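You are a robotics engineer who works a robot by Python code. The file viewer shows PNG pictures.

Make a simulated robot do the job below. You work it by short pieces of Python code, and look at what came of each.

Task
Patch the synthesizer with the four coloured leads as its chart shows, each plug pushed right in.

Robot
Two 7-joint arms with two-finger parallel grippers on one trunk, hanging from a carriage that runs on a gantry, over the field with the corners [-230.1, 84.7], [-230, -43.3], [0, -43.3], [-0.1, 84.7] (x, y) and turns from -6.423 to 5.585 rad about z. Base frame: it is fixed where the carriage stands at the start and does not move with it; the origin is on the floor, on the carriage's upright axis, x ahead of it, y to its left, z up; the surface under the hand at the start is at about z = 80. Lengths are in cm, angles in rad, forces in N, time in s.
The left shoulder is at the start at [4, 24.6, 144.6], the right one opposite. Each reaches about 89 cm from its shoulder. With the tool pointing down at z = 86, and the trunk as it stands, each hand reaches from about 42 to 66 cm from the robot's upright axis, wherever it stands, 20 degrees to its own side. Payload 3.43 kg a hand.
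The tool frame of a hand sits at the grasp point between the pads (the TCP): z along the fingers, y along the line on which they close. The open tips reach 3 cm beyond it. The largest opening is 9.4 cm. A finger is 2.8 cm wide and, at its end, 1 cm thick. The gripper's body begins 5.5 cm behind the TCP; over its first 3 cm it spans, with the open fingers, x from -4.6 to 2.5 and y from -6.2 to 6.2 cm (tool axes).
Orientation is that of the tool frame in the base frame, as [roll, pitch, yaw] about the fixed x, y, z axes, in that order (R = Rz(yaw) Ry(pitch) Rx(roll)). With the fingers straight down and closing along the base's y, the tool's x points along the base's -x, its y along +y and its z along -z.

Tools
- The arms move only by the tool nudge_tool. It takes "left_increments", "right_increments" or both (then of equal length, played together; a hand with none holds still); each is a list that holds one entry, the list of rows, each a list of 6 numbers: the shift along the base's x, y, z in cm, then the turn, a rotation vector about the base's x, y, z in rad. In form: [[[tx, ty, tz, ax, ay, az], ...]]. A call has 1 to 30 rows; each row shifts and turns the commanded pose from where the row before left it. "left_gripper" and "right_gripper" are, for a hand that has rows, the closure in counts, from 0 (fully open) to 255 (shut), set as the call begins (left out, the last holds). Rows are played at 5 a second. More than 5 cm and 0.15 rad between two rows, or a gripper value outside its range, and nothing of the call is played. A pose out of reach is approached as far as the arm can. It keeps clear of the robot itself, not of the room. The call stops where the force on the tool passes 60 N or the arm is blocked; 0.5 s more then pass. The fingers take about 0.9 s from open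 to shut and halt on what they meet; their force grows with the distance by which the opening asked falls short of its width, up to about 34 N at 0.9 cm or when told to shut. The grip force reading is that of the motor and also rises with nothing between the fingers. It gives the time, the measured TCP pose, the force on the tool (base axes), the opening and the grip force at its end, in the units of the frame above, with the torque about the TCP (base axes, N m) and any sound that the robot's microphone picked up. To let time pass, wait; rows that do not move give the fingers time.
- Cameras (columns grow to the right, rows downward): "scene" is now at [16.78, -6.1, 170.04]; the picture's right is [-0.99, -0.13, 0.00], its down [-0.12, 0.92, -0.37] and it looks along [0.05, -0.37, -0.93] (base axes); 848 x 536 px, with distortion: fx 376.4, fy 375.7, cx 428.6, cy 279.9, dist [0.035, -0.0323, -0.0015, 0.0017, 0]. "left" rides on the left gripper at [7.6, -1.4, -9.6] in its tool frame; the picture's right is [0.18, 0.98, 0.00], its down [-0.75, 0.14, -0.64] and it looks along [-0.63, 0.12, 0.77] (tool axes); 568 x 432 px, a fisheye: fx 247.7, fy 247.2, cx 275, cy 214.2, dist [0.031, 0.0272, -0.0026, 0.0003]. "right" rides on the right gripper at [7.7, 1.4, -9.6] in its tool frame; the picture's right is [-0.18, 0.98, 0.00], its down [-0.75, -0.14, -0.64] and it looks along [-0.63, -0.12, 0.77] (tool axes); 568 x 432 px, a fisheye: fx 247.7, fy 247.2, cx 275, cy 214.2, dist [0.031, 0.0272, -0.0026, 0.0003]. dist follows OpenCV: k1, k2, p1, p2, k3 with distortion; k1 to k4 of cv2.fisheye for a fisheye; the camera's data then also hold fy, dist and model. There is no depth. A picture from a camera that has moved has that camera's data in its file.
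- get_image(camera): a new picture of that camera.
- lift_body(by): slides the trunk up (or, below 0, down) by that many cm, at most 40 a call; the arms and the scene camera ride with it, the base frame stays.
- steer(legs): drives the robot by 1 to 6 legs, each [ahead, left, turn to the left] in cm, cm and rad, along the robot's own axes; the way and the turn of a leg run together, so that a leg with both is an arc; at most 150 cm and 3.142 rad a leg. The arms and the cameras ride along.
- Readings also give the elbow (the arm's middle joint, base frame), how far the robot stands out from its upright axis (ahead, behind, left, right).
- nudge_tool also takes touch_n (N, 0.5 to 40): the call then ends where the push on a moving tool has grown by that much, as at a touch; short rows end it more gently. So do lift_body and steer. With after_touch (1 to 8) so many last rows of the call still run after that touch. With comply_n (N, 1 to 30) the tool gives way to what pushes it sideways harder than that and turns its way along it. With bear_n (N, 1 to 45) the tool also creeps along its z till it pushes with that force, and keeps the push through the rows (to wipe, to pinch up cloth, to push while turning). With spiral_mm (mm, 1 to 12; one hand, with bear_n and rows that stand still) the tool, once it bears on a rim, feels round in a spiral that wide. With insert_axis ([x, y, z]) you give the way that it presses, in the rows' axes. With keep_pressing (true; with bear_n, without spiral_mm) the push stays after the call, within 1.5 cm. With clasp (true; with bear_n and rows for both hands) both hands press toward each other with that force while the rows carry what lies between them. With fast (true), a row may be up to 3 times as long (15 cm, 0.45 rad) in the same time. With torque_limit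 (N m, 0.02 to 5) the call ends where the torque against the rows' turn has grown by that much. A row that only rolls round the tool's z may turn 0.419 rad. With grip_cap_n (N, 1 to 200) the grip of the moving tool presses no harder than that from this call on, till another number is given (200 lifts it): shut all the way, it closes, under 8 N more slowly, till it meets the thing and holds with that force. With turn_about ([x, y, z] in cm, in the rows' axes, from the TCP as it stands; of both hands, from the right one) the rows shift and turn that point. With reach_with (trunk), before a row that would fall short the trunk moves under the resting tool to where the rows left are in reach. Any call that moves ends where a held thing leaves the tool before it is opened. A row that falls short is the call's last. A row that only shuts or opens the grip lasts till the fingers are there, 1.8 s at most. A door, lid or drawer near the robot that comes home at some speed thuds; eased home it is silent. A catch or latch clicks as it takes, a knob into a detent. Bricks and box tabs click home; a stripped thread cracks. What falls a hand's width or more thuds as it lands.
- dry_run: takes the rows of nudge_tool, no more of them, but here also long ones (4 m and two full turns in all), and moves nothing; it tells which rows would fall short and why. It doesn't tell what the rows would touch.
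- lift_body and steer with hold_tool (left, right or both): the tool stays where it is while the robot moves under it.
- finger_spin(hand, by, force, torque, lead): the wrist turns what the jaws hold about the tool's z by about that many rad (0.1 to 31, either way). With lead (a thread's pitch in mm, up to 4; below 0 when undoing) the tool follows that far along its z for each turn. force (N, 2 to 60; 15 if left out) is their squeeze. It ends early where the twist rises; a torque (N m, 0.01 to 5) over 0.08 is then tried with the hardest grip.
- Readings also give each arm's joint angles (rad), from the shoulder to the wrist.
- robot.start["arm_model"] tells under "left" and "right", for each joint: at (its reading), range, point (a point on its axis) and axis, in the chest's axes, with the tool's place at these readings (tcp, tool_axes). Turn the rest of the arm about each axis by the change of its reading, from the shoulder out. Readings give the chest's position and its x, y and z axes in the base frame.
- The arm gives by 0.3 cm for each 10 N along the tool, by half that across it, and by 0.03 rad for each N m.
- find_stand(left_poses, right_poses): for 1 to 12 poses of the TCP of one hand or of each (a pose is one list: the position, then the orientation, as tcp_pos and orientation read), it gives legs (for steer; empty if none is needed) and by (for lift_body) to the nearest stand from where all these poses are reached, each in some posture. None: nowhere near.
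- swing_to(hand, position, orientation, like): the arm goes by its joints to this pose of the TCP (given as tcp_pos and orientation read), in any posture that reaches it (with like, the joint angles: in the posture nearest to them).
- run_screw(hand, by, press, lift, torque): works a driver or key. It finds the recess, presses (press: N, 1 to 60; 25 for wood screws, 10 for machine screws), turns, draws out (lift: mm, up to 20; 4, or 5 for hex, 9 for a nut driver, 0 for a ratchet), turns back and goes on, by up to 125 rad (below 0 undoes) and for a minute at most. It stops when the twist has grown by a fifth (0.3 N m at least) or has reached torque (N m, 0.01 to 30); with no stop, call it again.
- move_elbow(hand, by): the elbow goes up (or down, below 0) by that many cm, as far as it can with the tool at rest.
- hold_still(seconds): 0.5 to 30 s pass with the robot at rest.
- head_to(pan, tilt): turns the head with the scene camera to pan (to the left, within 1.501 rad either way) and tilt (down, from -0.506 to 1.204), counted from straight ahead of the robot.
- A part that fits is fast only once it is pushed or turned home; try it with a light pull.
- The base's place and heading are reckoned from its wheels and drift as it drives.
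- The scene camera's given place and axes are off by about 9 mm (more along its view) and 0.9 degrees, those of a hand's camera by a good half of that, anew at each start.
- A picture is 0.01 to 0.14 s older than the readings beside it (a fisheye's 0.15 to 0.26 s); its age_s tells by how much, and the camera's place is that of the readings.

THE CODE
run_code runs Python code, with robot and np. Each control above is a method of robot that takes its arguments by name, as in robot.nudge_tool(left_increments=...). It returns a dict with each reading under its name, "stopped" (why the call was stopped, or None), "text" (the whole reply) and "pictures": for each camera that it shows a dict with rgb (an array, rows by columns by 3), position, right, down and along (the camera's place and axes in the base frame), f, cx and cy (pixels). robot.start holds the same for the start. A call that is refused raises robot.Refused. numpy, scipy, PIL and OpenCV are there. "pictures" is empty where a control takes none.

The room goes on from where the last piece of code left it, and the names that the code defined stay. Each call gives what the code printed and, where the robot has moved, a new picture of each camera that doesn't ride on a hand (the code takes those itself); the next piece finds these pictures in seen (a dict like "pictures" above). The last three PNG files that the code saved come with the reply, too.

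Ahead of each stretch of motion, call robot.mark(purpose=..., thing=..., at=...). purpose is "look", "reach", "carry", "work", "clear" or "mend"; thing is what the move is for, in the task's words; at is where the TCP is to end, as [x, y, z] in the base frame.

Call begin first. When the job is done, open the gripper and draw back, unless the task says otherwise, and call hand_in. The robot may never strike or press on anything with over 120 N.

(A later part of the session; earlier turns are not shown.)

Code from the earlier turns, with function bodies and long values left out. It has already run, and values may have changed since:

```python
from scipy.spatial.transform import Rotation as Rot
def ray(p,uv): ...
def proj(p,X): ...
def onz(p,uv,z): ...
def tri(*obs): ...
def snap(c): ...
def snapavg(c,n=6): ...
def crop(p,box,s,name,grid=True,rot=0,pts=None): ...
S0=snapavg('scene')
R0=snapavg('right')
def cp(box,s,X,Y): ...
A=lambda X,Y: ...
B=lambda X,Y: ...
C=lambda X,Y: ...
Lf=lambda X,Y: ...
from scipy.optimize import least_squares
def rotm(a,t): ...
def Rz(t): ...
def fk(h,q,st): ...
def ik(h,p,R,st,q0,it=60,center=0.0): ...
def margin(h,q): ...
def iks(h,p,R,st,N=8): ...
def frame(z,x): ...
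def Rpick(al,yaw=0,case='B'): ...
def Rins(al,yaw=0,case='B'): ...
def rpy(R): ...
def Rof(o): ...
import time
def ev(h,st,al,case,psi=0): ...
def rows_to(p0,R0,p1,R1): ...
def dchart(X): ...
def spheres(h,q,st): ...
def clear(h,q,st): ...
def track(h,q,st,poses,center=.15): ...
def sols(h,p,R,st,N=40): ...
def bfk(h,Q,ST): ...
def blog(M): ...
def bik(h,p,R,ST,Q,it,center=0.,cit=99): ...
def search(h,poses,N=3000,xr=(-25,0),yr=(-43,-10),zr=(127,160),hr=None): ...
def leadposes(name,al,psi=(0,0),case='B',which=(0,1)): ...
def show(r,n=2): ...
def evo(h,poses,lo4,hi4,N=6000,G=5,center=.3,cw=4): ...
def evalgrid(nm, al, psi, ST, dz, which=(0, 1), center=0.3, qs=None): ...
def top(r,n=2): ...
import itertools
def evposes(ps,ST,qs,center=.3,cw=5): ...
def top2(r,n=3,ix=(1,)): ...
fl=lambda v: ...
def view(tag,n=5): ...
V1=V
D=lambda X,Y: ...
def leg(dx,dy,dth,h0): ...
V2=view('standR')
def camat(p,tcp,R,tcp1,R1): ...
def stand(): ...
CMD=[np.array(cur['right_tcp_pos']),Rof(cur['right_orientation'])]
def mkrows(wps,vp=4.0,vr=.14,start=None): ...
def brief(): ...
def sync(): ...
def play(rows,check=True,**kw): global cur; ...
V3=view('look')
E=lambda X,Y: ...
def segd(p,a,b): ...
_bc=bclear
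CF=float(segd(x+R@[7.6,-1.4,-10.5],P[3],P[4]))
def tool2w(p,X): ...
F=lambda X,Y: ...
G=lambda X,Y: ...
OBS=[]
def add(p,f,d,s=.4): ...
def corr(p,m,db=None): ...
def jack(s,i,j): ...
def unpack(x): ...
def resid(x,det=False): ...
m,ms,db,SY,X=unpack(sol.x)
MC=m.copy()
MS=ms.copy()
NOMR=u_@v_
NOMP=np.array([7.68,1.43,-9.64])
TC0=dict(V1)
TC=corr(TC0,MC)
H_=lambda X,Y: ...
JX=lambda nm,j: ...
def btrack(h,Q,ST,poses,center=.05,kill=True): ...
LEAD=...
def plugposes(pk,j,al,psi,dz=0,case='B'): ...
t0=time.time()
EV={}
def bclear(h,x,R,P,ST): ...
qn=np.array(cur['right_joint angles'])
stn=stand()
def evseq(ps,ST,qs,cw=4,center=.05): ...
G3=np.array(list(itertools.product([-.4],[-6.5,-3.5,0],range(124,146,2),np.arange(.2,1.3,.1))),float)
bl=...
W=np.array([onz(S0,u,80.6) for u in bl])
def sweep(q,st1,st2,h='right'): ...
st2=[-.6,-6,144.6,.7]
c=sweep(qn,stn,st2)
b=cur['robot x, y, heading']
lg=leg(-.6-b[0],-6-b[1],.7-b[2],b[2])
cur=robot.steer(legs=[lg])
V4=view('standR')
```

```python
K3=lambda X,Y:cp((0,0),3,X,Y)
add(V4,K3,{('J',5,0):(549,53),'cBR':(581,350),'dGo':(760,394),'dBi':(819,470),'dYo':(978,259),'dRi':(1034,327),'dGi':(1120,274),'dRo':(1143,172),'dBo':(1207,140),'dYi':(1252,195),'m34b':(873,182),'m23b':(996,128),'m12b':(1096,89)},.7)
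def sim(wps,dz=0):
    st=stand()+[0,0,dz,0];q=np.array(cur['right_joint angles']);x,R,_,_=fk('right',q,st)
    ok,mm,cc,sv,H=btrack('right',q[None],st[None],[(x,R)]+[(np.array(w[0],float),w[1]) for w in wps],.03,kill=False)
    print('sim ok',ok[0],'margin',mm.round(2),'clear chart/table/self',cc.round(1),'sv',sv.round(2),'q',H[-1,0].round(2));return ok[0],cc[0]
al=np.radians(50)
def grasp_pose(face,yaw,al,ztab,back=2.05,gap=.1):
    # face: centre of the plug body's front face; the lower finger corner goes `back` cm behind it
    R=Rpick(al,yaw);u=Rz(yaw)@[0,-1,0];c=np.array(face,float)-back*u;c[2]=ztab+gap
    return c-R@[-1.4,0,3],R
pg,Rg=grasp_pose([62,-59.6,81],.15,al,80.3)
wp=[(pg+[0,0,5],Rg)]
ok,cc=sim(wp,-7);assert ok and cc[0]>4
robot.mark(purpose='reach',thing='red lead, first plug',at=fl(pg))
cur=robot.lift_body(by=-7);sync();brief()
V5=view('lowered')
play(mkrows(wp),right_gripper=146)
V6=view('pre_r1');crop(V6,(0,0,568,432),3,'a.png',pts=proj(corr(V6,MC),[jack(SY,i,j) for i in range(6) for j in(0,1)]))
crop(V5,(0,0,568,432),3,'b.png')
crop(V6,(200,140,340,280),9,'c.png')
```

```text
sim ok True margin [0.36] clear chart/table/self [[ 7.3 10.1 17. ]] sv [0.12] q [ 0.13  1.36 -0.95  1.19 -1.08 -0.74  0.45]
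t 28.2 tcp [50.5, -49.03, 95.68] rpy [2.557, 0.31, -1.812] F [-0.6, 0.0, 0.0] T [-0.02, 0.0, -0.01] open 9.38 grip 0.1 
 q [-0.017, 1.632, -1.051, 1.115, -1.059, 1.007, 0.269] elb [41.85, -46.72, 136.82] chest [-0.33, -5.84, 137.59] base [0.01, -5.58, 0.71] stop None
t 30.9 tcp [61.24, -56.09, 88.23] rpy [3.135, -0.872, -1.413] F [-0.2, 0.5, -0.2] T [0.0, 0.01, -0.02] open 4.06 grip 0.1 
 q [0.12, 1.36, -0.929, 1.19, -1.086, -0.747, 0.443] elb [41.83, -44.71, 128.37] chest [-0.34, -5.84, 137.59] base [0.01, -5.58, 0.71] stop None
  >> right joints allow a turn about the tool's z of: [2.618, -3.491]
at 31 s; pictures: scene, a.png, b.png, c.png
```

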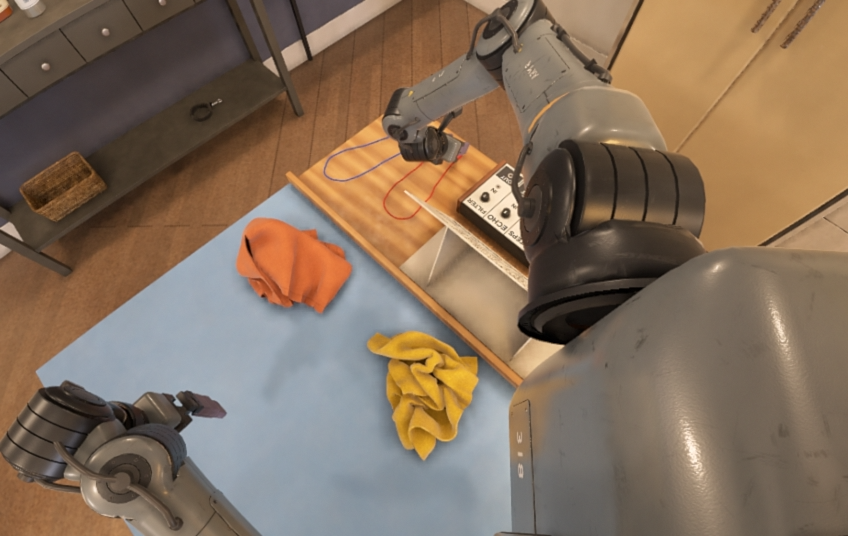

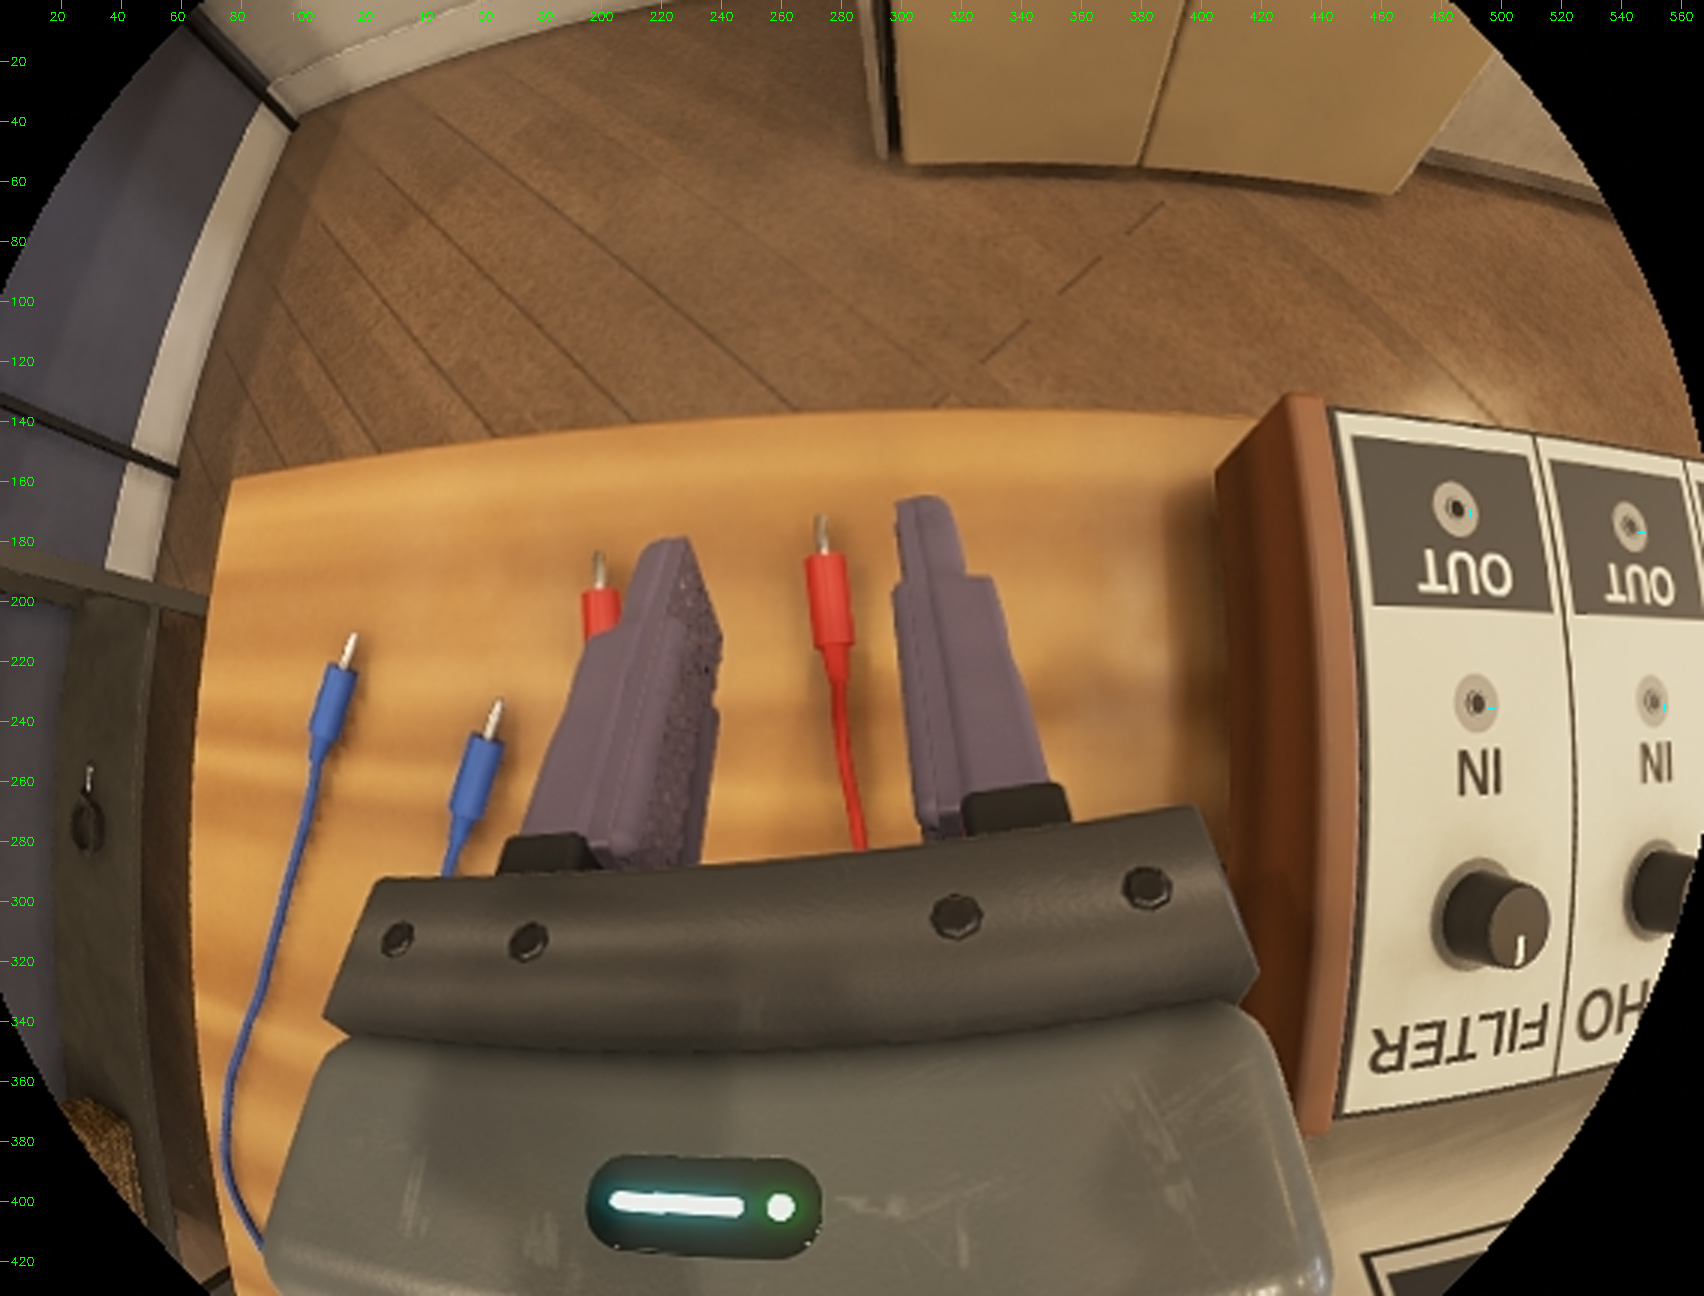

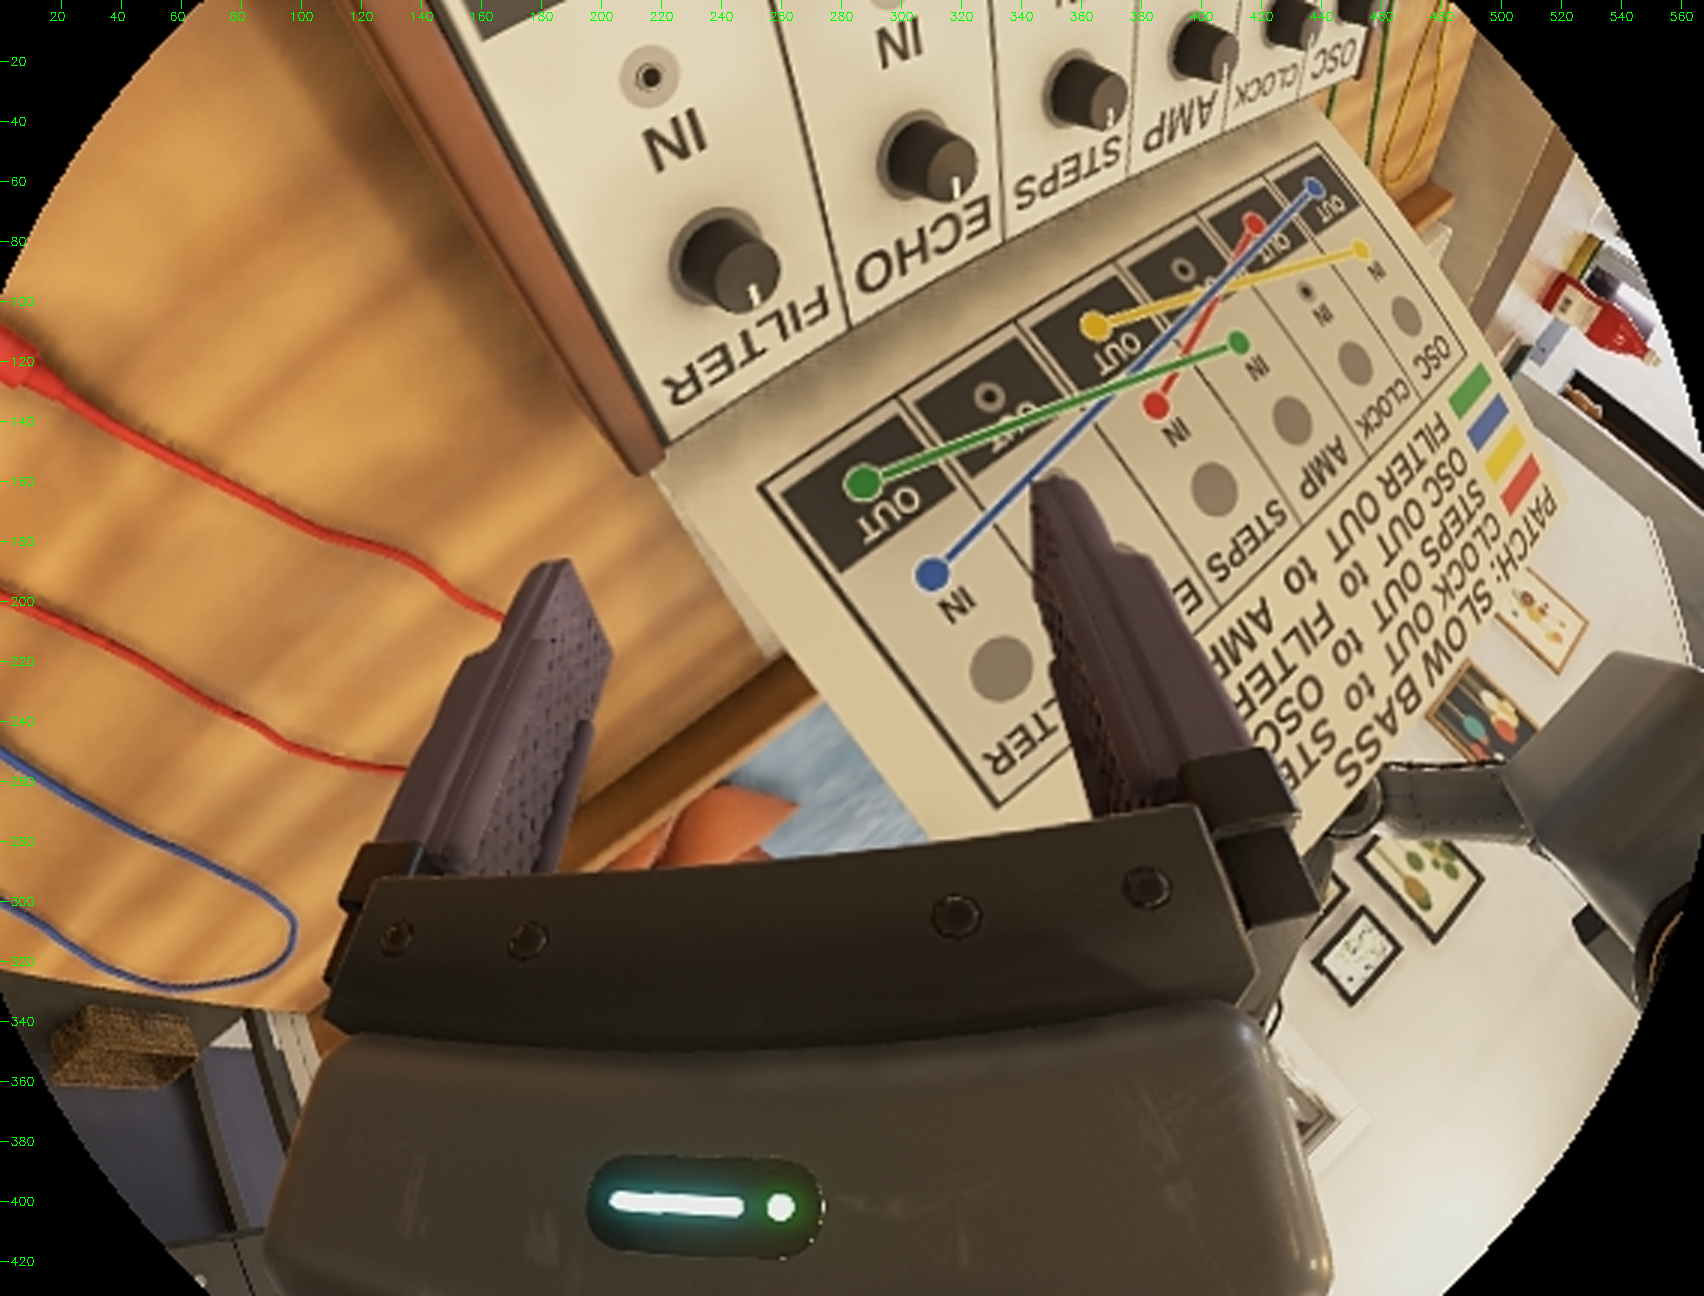

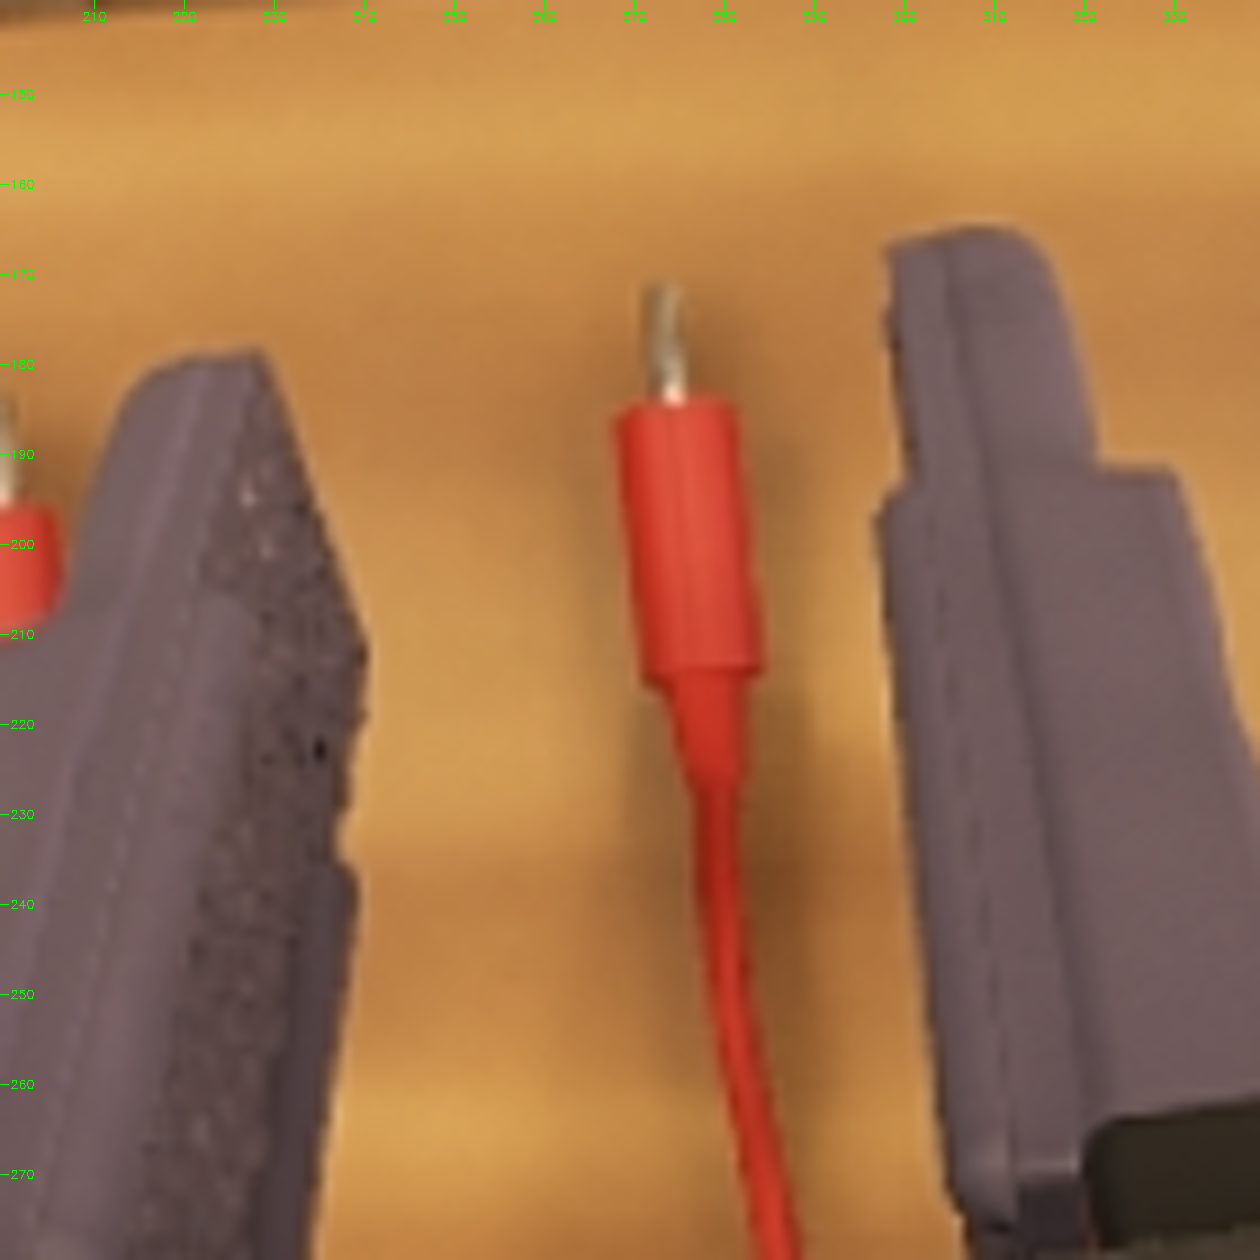

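```python
add(V5,K3,{('J',5,0):(650,76),'cBR':(669,441),'dGo':(862,483),'dBi':(932,574),'dYo':(1095,326),'dRi':(1156,405),'dGi':(1238,342),'dRo':(1254,223),'dBo':(1315,187),'dYi':(1361,250),'m34b':(1004,242),'m23b':(1129,175),'m12b':(1225,125)},.7)
add(V6,K3,{('J',5,1):(1456,508),('J',5,0):(1476,703),('J',4,1):(1630,526),('J',4,0):(1652,700)},.5)
add(V6,K3,{'cFR':(1336,411),'cBR':(1343,1112),'b2tip':(354,633),'r2tip':(599,552),'r1tip':(821,514),'frR':(906,165),'frL':(1395,193)},.8)
add(V3,E,{'r1tip':(1411,446),'r2tip':(1427,387)},.8)
for p in[S0,R0,V1]:p['st']=0
for p in[V2,V3]:p['st']=1
for p in[V4,V5,V6]:p['st']=2
K9=lambda X,Y:cp((200,140),9,X,Y)
FING=[(H_(300,231),1,-9.38),(H_(1066,102),1,9.38),(H_(374,388),-1,-9.38),(K9(262,347),1,-4.06),(K9(886,245),1,4.06),(K9(369,642),-1,-4.06)]
def bundle(ref,verbose=True):
    global MC,MS,SY,TC,XF
    free=sorted({k for _,k,_,_ in OBS if isinstance(k,str)})
    X0={k:tri(*[(corr(p,MC if p['model']=='fisheye' else MS),uv) for p,kk,uv,_ in OBS if kk==k])[0] for k in free}
    vs=list({id(p):p for p,_,_,_ in OBS}.values());sts=sorted({p['st'] for p in vs}-{ref})
    by={id(p):[(k,uv,sg) for pp,k,uv,sg in OBS if pp is p] for p in vs}
    n1=21;n2=n1+3*len(sts);n3=n2+6*len(vs)
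    def f(x,det=False):
        m,ms,s,fg=x[:6],x[6:12],x[12:18],x[18:21];DB=dict(zip(sts,x[n1:n2].reshape(-1,3)));PV=x[n2:n3].reshape(-1,6);X=dict(zip(free,x[n3:].reshape(-1,3)));out=[]
        for p,pv in zip(vs,PV):
            c=corr(p,(m if p['model']=='fisheye' else ms)+pv,DB.get(p['st']));o=by[id(p)]
            e=np.atleast_2d(proj(c,[X[k] if isinstance(k,str) else jack(s,*k[1:]) for k,_,_ in o]))-[uv for _,uv,_ in o]
            out.append((e/np.array([sg for _,_,sg in o])[:,None]).ravel())
            if det:print(p.get('tag'),'rms',np.sqrt((e**2).mean()).round(2),'max',np.abs(e).max().round(2),'pv',pv)
        tc=corr(TC0,m)
        e=proj(tc,[[sx*fg[0],o/2+np.sign(o)*fg[1],fg[2]] for _,sx,o in FING])-[uv for uv,_,_ in FING];out.append(e.ravel()/.7)
        if det:print('fingers',e.ravel().round(1),fg)
        return np.r_[np.concatenate(out),m[:3]/.7,m[3:]/.008,ms[:3]/.9,ms[3:]/.015,(x[n1:n2].reshape(-1,3)/[.4,.4,.008]).ravel(),(PV/[.06,.06,.06,.0015,.0015,.0015]).ravel(),(fg-[1.38,0,2.97])/[.06,.1,.08]]
    x0=np.r_[MC,MS,SY,1.4,0,3,np.zeros(n3-n1),np.concatenate([X0[k] for k in free])]
    sol=least_squares(f,x0,loss='soft_l1');x=sol.x;f(x,verbose);sd=np.sqrt(np.diag(np.linalg.inv(sol.jac.T@sol.jac)))
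    MC,MS,SY=x[:6],x[6:12],x[12:18];TC=corr(TC0,MC);XF=dict(zip(free,x[n3:].reshape(-1,3)))
    print('m',MC,sd[:6],'\nsynth',SY,sd[12:18],'\ndrift',x[n1:n2])
bundle(2)
for k in['r1tip','r2tip','b2tip','g1tip','g2tip','cFR','cBR','cFL','frL','frR']:print(k,XF[k])
c6=corr(V6,MC)
for z in[80.9,81.2]:
    P_=[onz(c6,K9(*u),z) for u in[(661,281),(614,414),(737,402),(644,685),(765,672),(718,790)]]
    face=(P_[1]+P_[2])/2;rear=(P_[3]+P_[4])/2;d=P_[0]-rear
    print('tip',P_[0],'face',face,'pin',np.linalg.norm(P_[0]-face),'body',np.linalg.norm(face-rear),'dia',np.linalg.norm(P_[1]-P_[2]),'yaw',np.arctan2(d[0],-d[1]),'relief',np.linalg.norm(P_[5]-rear))
```

```text
None rms 0.18 max 0.59 pv [ 0.007 -0.007  0.021  0.     0.     0.001]
look rms 0.23 max 0.65 pv [-0.059 -0.049 -0.026  0.003 -0.001 -0.002]
standR rms 0.54 max 2.07 pv [ 0.022  0.043 -0.017  0.     0.     0.   ]
None rms 0.11 max 0.27 pv [ 0.001 -0.     0.003 -0.     0.     0.   ]
swing rms 0.33 max 0.76 pv [-0.003 -0.013 -0.005 -0.    -0.001 -0.001]
standR rms 0.38 max 1.33 pv [-0.03   0.013 -0.008  0.    -0.    -0.001]
lowered rms 0.42 max 1.92 pv [ 0.075  0.02   0.024 -0.001  0.001  0.001]
pre_r1 rms 0.49 max 1.37 pv [-0.001 -0.022 -0.012 -0.001  0.001  0.001]
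fingers [ 0.4 -0.3 -0.4  0.3  0.1 -0.2 -0.1  0.   0.2 -0.2 -0.2  0.7] [1.357 0.119 2.953]
m [ 0.56  -0.611 -0.883 -0.    -0.004 -0.001] [0.043 0.055 0.07  0.002 0.002 0.002] 
synth [ 29.278 -55.377  85.688  -0.01    6.584   4.813] [0.1   0.098 0.099 0.003 0.02  0.028] 
drift [-0.049 -0.275  0.004 -0.027 -0.447  0.006]
r1tip [ 62.28  -61.459  80.752]
r2tip [ 69.367 -60.483  80.591]
b2tip [ 79.392 -57.87   80.51 ]
g1tip [  0.083 -52.257  80.982]
g2tip [ -5.829 -53.847  80.817]
cFR [ 48.848 -62.713  85.659]
cBR [ 49.122 -46.072  85.622]
cFL [  9.504 -62.291  85.727]
frL [ -28.196 -152.949    4.904]
frR [  61.856 -152.797    3.796]
tip [ 62.307 -61.435  80.9  ] face [ 62.122 -60.139  80.9  ] pin 1.3096822894980027 body 2.655676981426135 dia 1.194359257809876 yaw 0.138699931188766 relief 1.0591076565924884
tip [ 62.259 -61.329  81.2  ] face [ 62.077 -60.052  81.2  ] pin 1.2904093775549268 body 2.6165967945573834 dia 1.1767834067895553 yaw 0.13869993118876753 relief 1.0435221296540629
at 31 s; pictures: none, as the robot has not moved
```

```python
def toolpose(p):
    M=np.stack([p['right'],p['down'],p['along']],1);u,_,v=np.linalg.svd(M@NOMR.T);R=u@v
    return p['position']-R@NOMP,R
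print('cmd',CMD[0],'cam-based',toolpose(V6)[0],'rot diff',Rot.from_matrix(toolpose(V6)[1]@CMD[1].T).as_rotvec())
CMD[0],CMD[1]=toolpose(V6)
face=(onz(c6,K9(614,414),80.68)+onz(c6,K9(737,402),80.68))/2
pg,Rg=grasp_pose(face,.139,al,80.05,back=2.12,gap=0)
rows=mkrows([(pg+[0,0,2.5],Rg,2),(pg+[0,0,.5],Rg,1),(pg+[0,0,-.6],Rg,.08)])+[[0,0,.1,0,0,0]]
print(pg,len(rows))
play(rows,touch_n=3,after_touch=1,right_gripper=180)
V7=view('at_r1');print(toolpose(V7)[0]);crop(V7,(200,130,340,270),9,'c.png')
```

```text
cmd [ 61.485 -56.19   88.401] cam-based [ 61.407 -55.949  88.308] rot diff [0.001 0.005 0.001]
[ 61.668 -56.718  83.051] 19
t 35.7 tcp [61.69, -56.65, 83.24] rpy [-3.133, -0.876, -1.434] F [-0.4, 0.0, 0.3] T [0.01, 0.0, 0.01] open 2.76 grip 0.1 
 q [0.15, 1.215, -0.96, 0.974, -0.941, -0.757, 0.298] elb [41.56, -42.91, 123.97] chest [-0.34, -5.84, 137.59] base [0.01, -5.58, 0.71] stop None
  >> right joints allow a turn about the tool's z of: [6.283, -3.665]
  >> a touch in row 14; it went on from row 19
[ 61.675 -56.791  83.112]
at 36 s; pictures: scene, c.png
```

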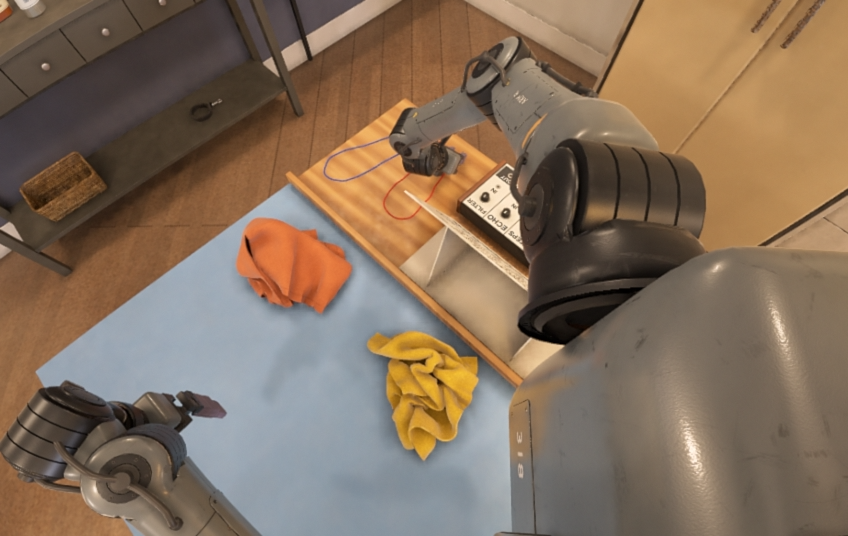

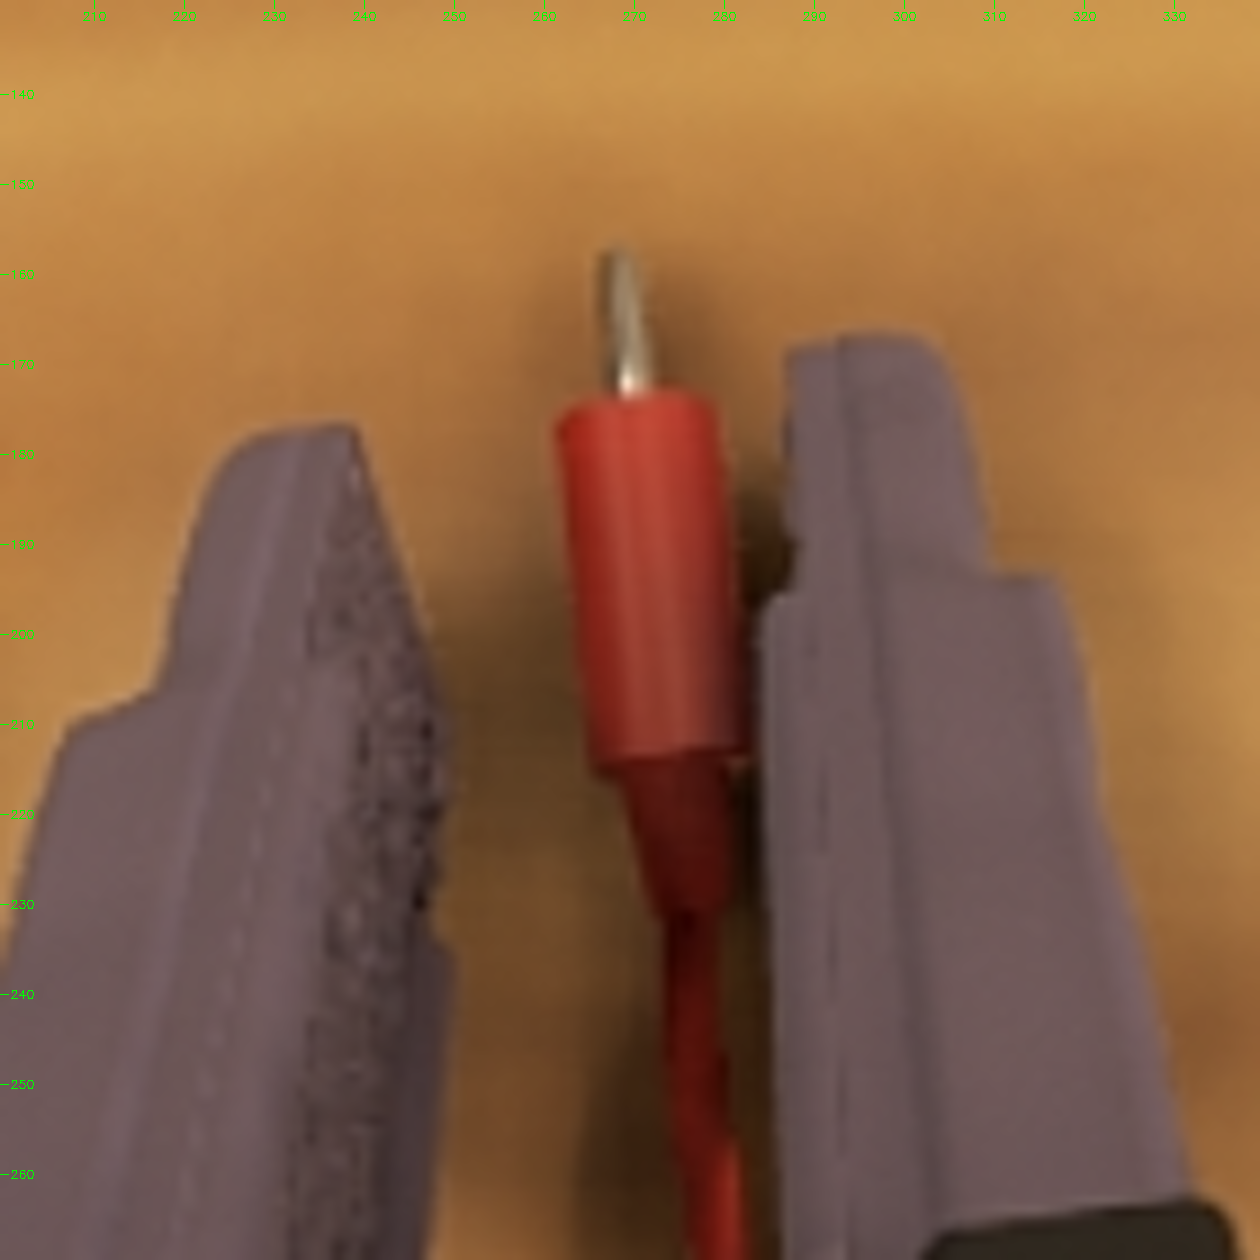

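```python
def est(p): 
    t,R=toolpose(p);return (t+p['tcp'])/2,R
CMD[0],CMD[1]=est(V7)
play([[0,0,0,0,0,0]],right_gripper=255,check=False)
V8=view('grip_r1');print(toolpose(V8)[0])
ut=np.array([np.cos(al),0,np.sin(al)]);wt=np.array([np.sin(al),0,-np.cos(al)])
def plug_model(face,u):
    y=np.array([0,1.,0]);return np.array([face+1.4*u,face+.6*y,face-.6*y,face-2.6*u+.6*y,face-2.6*u-.6*y,face-3.6*u])
f_t=np.array([-1.4,0,3])+2.12*ut+.48*wt
crop(V8,(200,130,340,270),9,'c.png',pts=proj(TC,plug_model(f_t,ut)))
```

```text
t 36.7 tcp [61.68, -56.67, 83.23] rpy [-3.132, -0.872, -1.44] F [0.4, 0.0, -0.2] T [0.04, 0.01, 0.01] open 1.04 grip 33.8 
 q [0.152, 1.211, -0.956, 0.967, -0.944, -0.757, 0.298] elb [41.72, -42.69, 123.88] chest [-0.34, -5.84, 137.59] base [0.01, -5.58, 0.71] stop None
  >> right joints allow a turn about the tool's z of: [6.283, -3.665]
[ 61.655 -56.812  83.101]
at 37 s; pictures: scene, c.png
```

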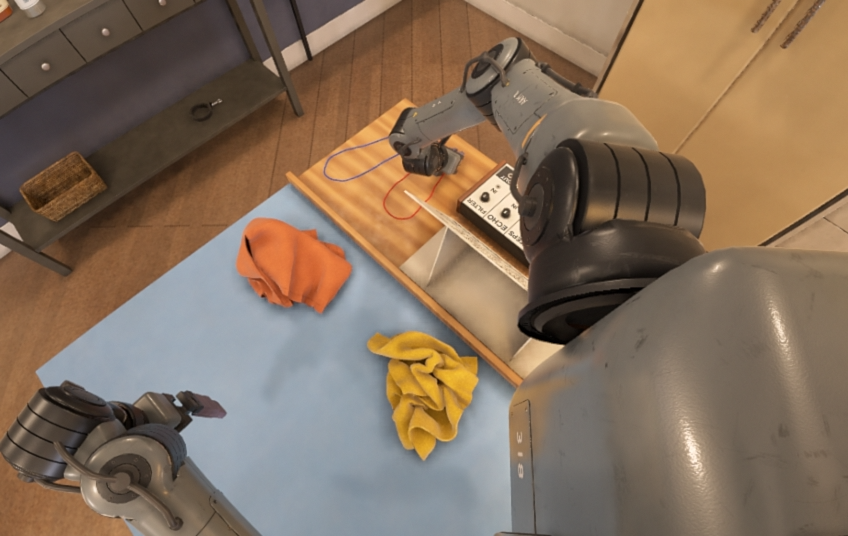

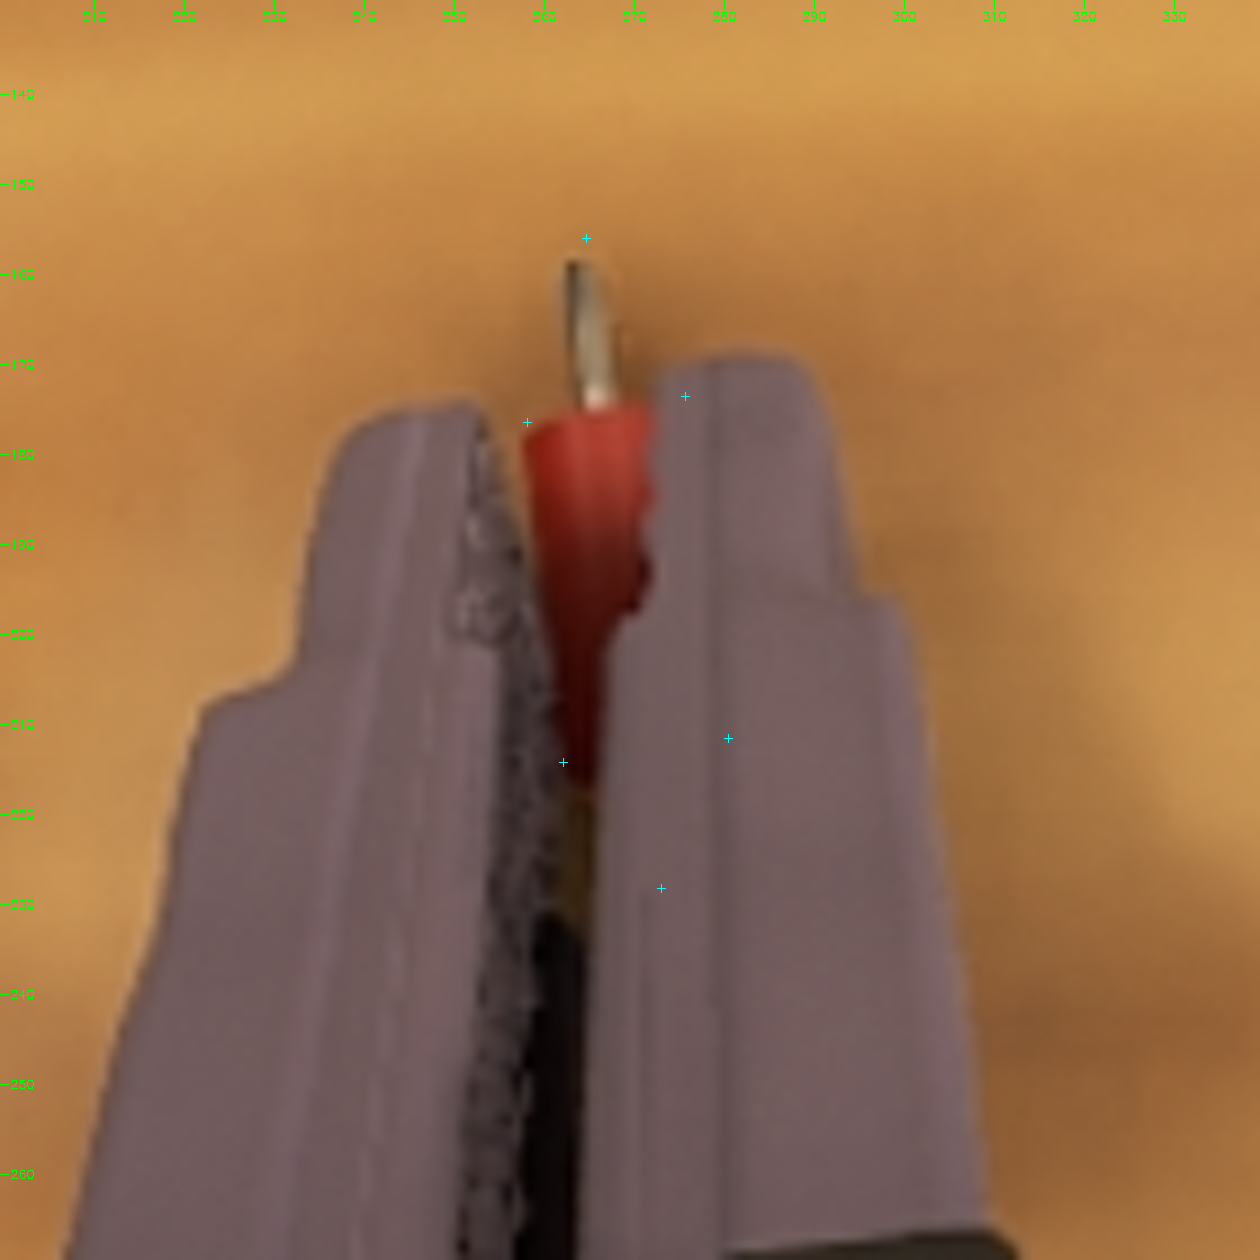

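```python
def tip_tool(uv,w=.48):
    o,d=ray(TC,uv);c=np.array([-1.4,0,3])+w*wt
    return o+d*((c-o)@wt)/(d@wt)
K9b=lambda X,Y:cp((200,130),9,X,Y)
tip_t=tip_tool(K9b(583,258));print(tip_t,(tip_t-[-1.4,0,3])@ut)
def slerp(Ra,Rb,s): return Rot.from_rotvec(Rot.from_matrix(Rb@Ra.T).as_rotvec()*s).as_matrix()@Ra
def at_tip(X,R): return np.array(X,float)-R@tip_t
from scipy.interpolate import PchipInterpolator
def smooth(pts,ss,Ra,Rb,pt=None,vp=3.5,vr=.135):
    # flowing path of the tool point pt through pts, with the turn Ra->Rb at fractions ss
    pt=tip_t if pt is None else pt;pts=np.array(pts,float);ang=np.linalg.norm(Rot.from_matrix(Rb@Ra.T).as_rotvec())
    dt=np.maximum(np.linalg.norm(np.diff(pts,axis=0),axis=1)/vp,np.abs(np.diff(ss))*ang/vr);t=np.r_[0,np.cumsum(dt)]
    f=PchipInterpolator(t,np.c_[pts,ss])
    for n in range(int(np.ceil(t[-1])),80):
        W=f(np.linspace(0,t[-1],n+1));Rs=[slerp(Ra,Rb,w[3]) for w in W];Ps=[w[:3]-R@pt for w,R in zip(W,Rs)]
        if np.abs(np.diff(W[:,3])).max()*ang<.148 and np.linalg.norm(np.diff(Ps,axis=0),axis=1).max()<min(4.8,vp*1.3):break
    return list(zip(Ps,Rs))[1:]
def rows1(wps): return mkrows(wps,4.99,.1499)
Jt=JX('STEPS',0);Ri=Rins(al,.8);t0_=CMD[0]+CMD[1]@tip_t
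wps=smooth([t0_,t0_+[0,0,4],t0_+[-5,0,11],Jt+[9,-1,7],Jt+[1,0,4.5],Jt+[0,0,2]],[0,0,.25,.85,1,1],CMD[1],Ri)
ok,cc=sim(wps);print(len(wps));assert ok and cc[0]>3
robot.mark(purpose='carry',thing='red plug to STEPS IN',at=fl(at_tip(Jt,Ri)))
play(rows1(wps))
GRID=lambda:[jack(SY,i,j) for i in range(6) for j in(0,1)]
V9=view('over_STi');print(CMD[0],toolpose(V9)[0])
crop(V9,(0,0,568,432),3,'a.png',pts=proj(corr(V9,MC),GRID()),rot=2,grid=False)
crop(V9,(140,40,420,200),6,'c.png',pts=np.vstack([proj(corr(V9,MC),GRID()),proj(TC,tip_t)]))
```

```text
[ 1.125 -0.042  5.263] 3.3565435224865863
sim ok True margin [0.4] clear chart/table/self [[ 7.1  7.9 16.6]] sv [0.15] q [ 0.11  1.69 -1.99  1.33  0.29  1.04 -0.05]
18
t 40.8 tcp [34.41, -57.34, 92.14] rpy [3.139, 0.701, -0.772] F [0.1, 0.0, -0.5] T [0.0, 0.0, -0.01] open 1.03 grip 34.0 
 q [0.133, 1.677, -2.014, 1.316, 0.286, 1.049, -0.054] elb [39.61, -48.71, 138.27] chest [-0.33, -5.84, 137.59] base [0.01, -5.57, 0.71] stop None
  >> right joints allow a turn about the tool's z of: [3.665, -3.142]
[ 34.349 -57.197  92.443] [ 34.421 -57.33   92.4  ]
at 41 s; pictures: scene, a.png, c.png
```

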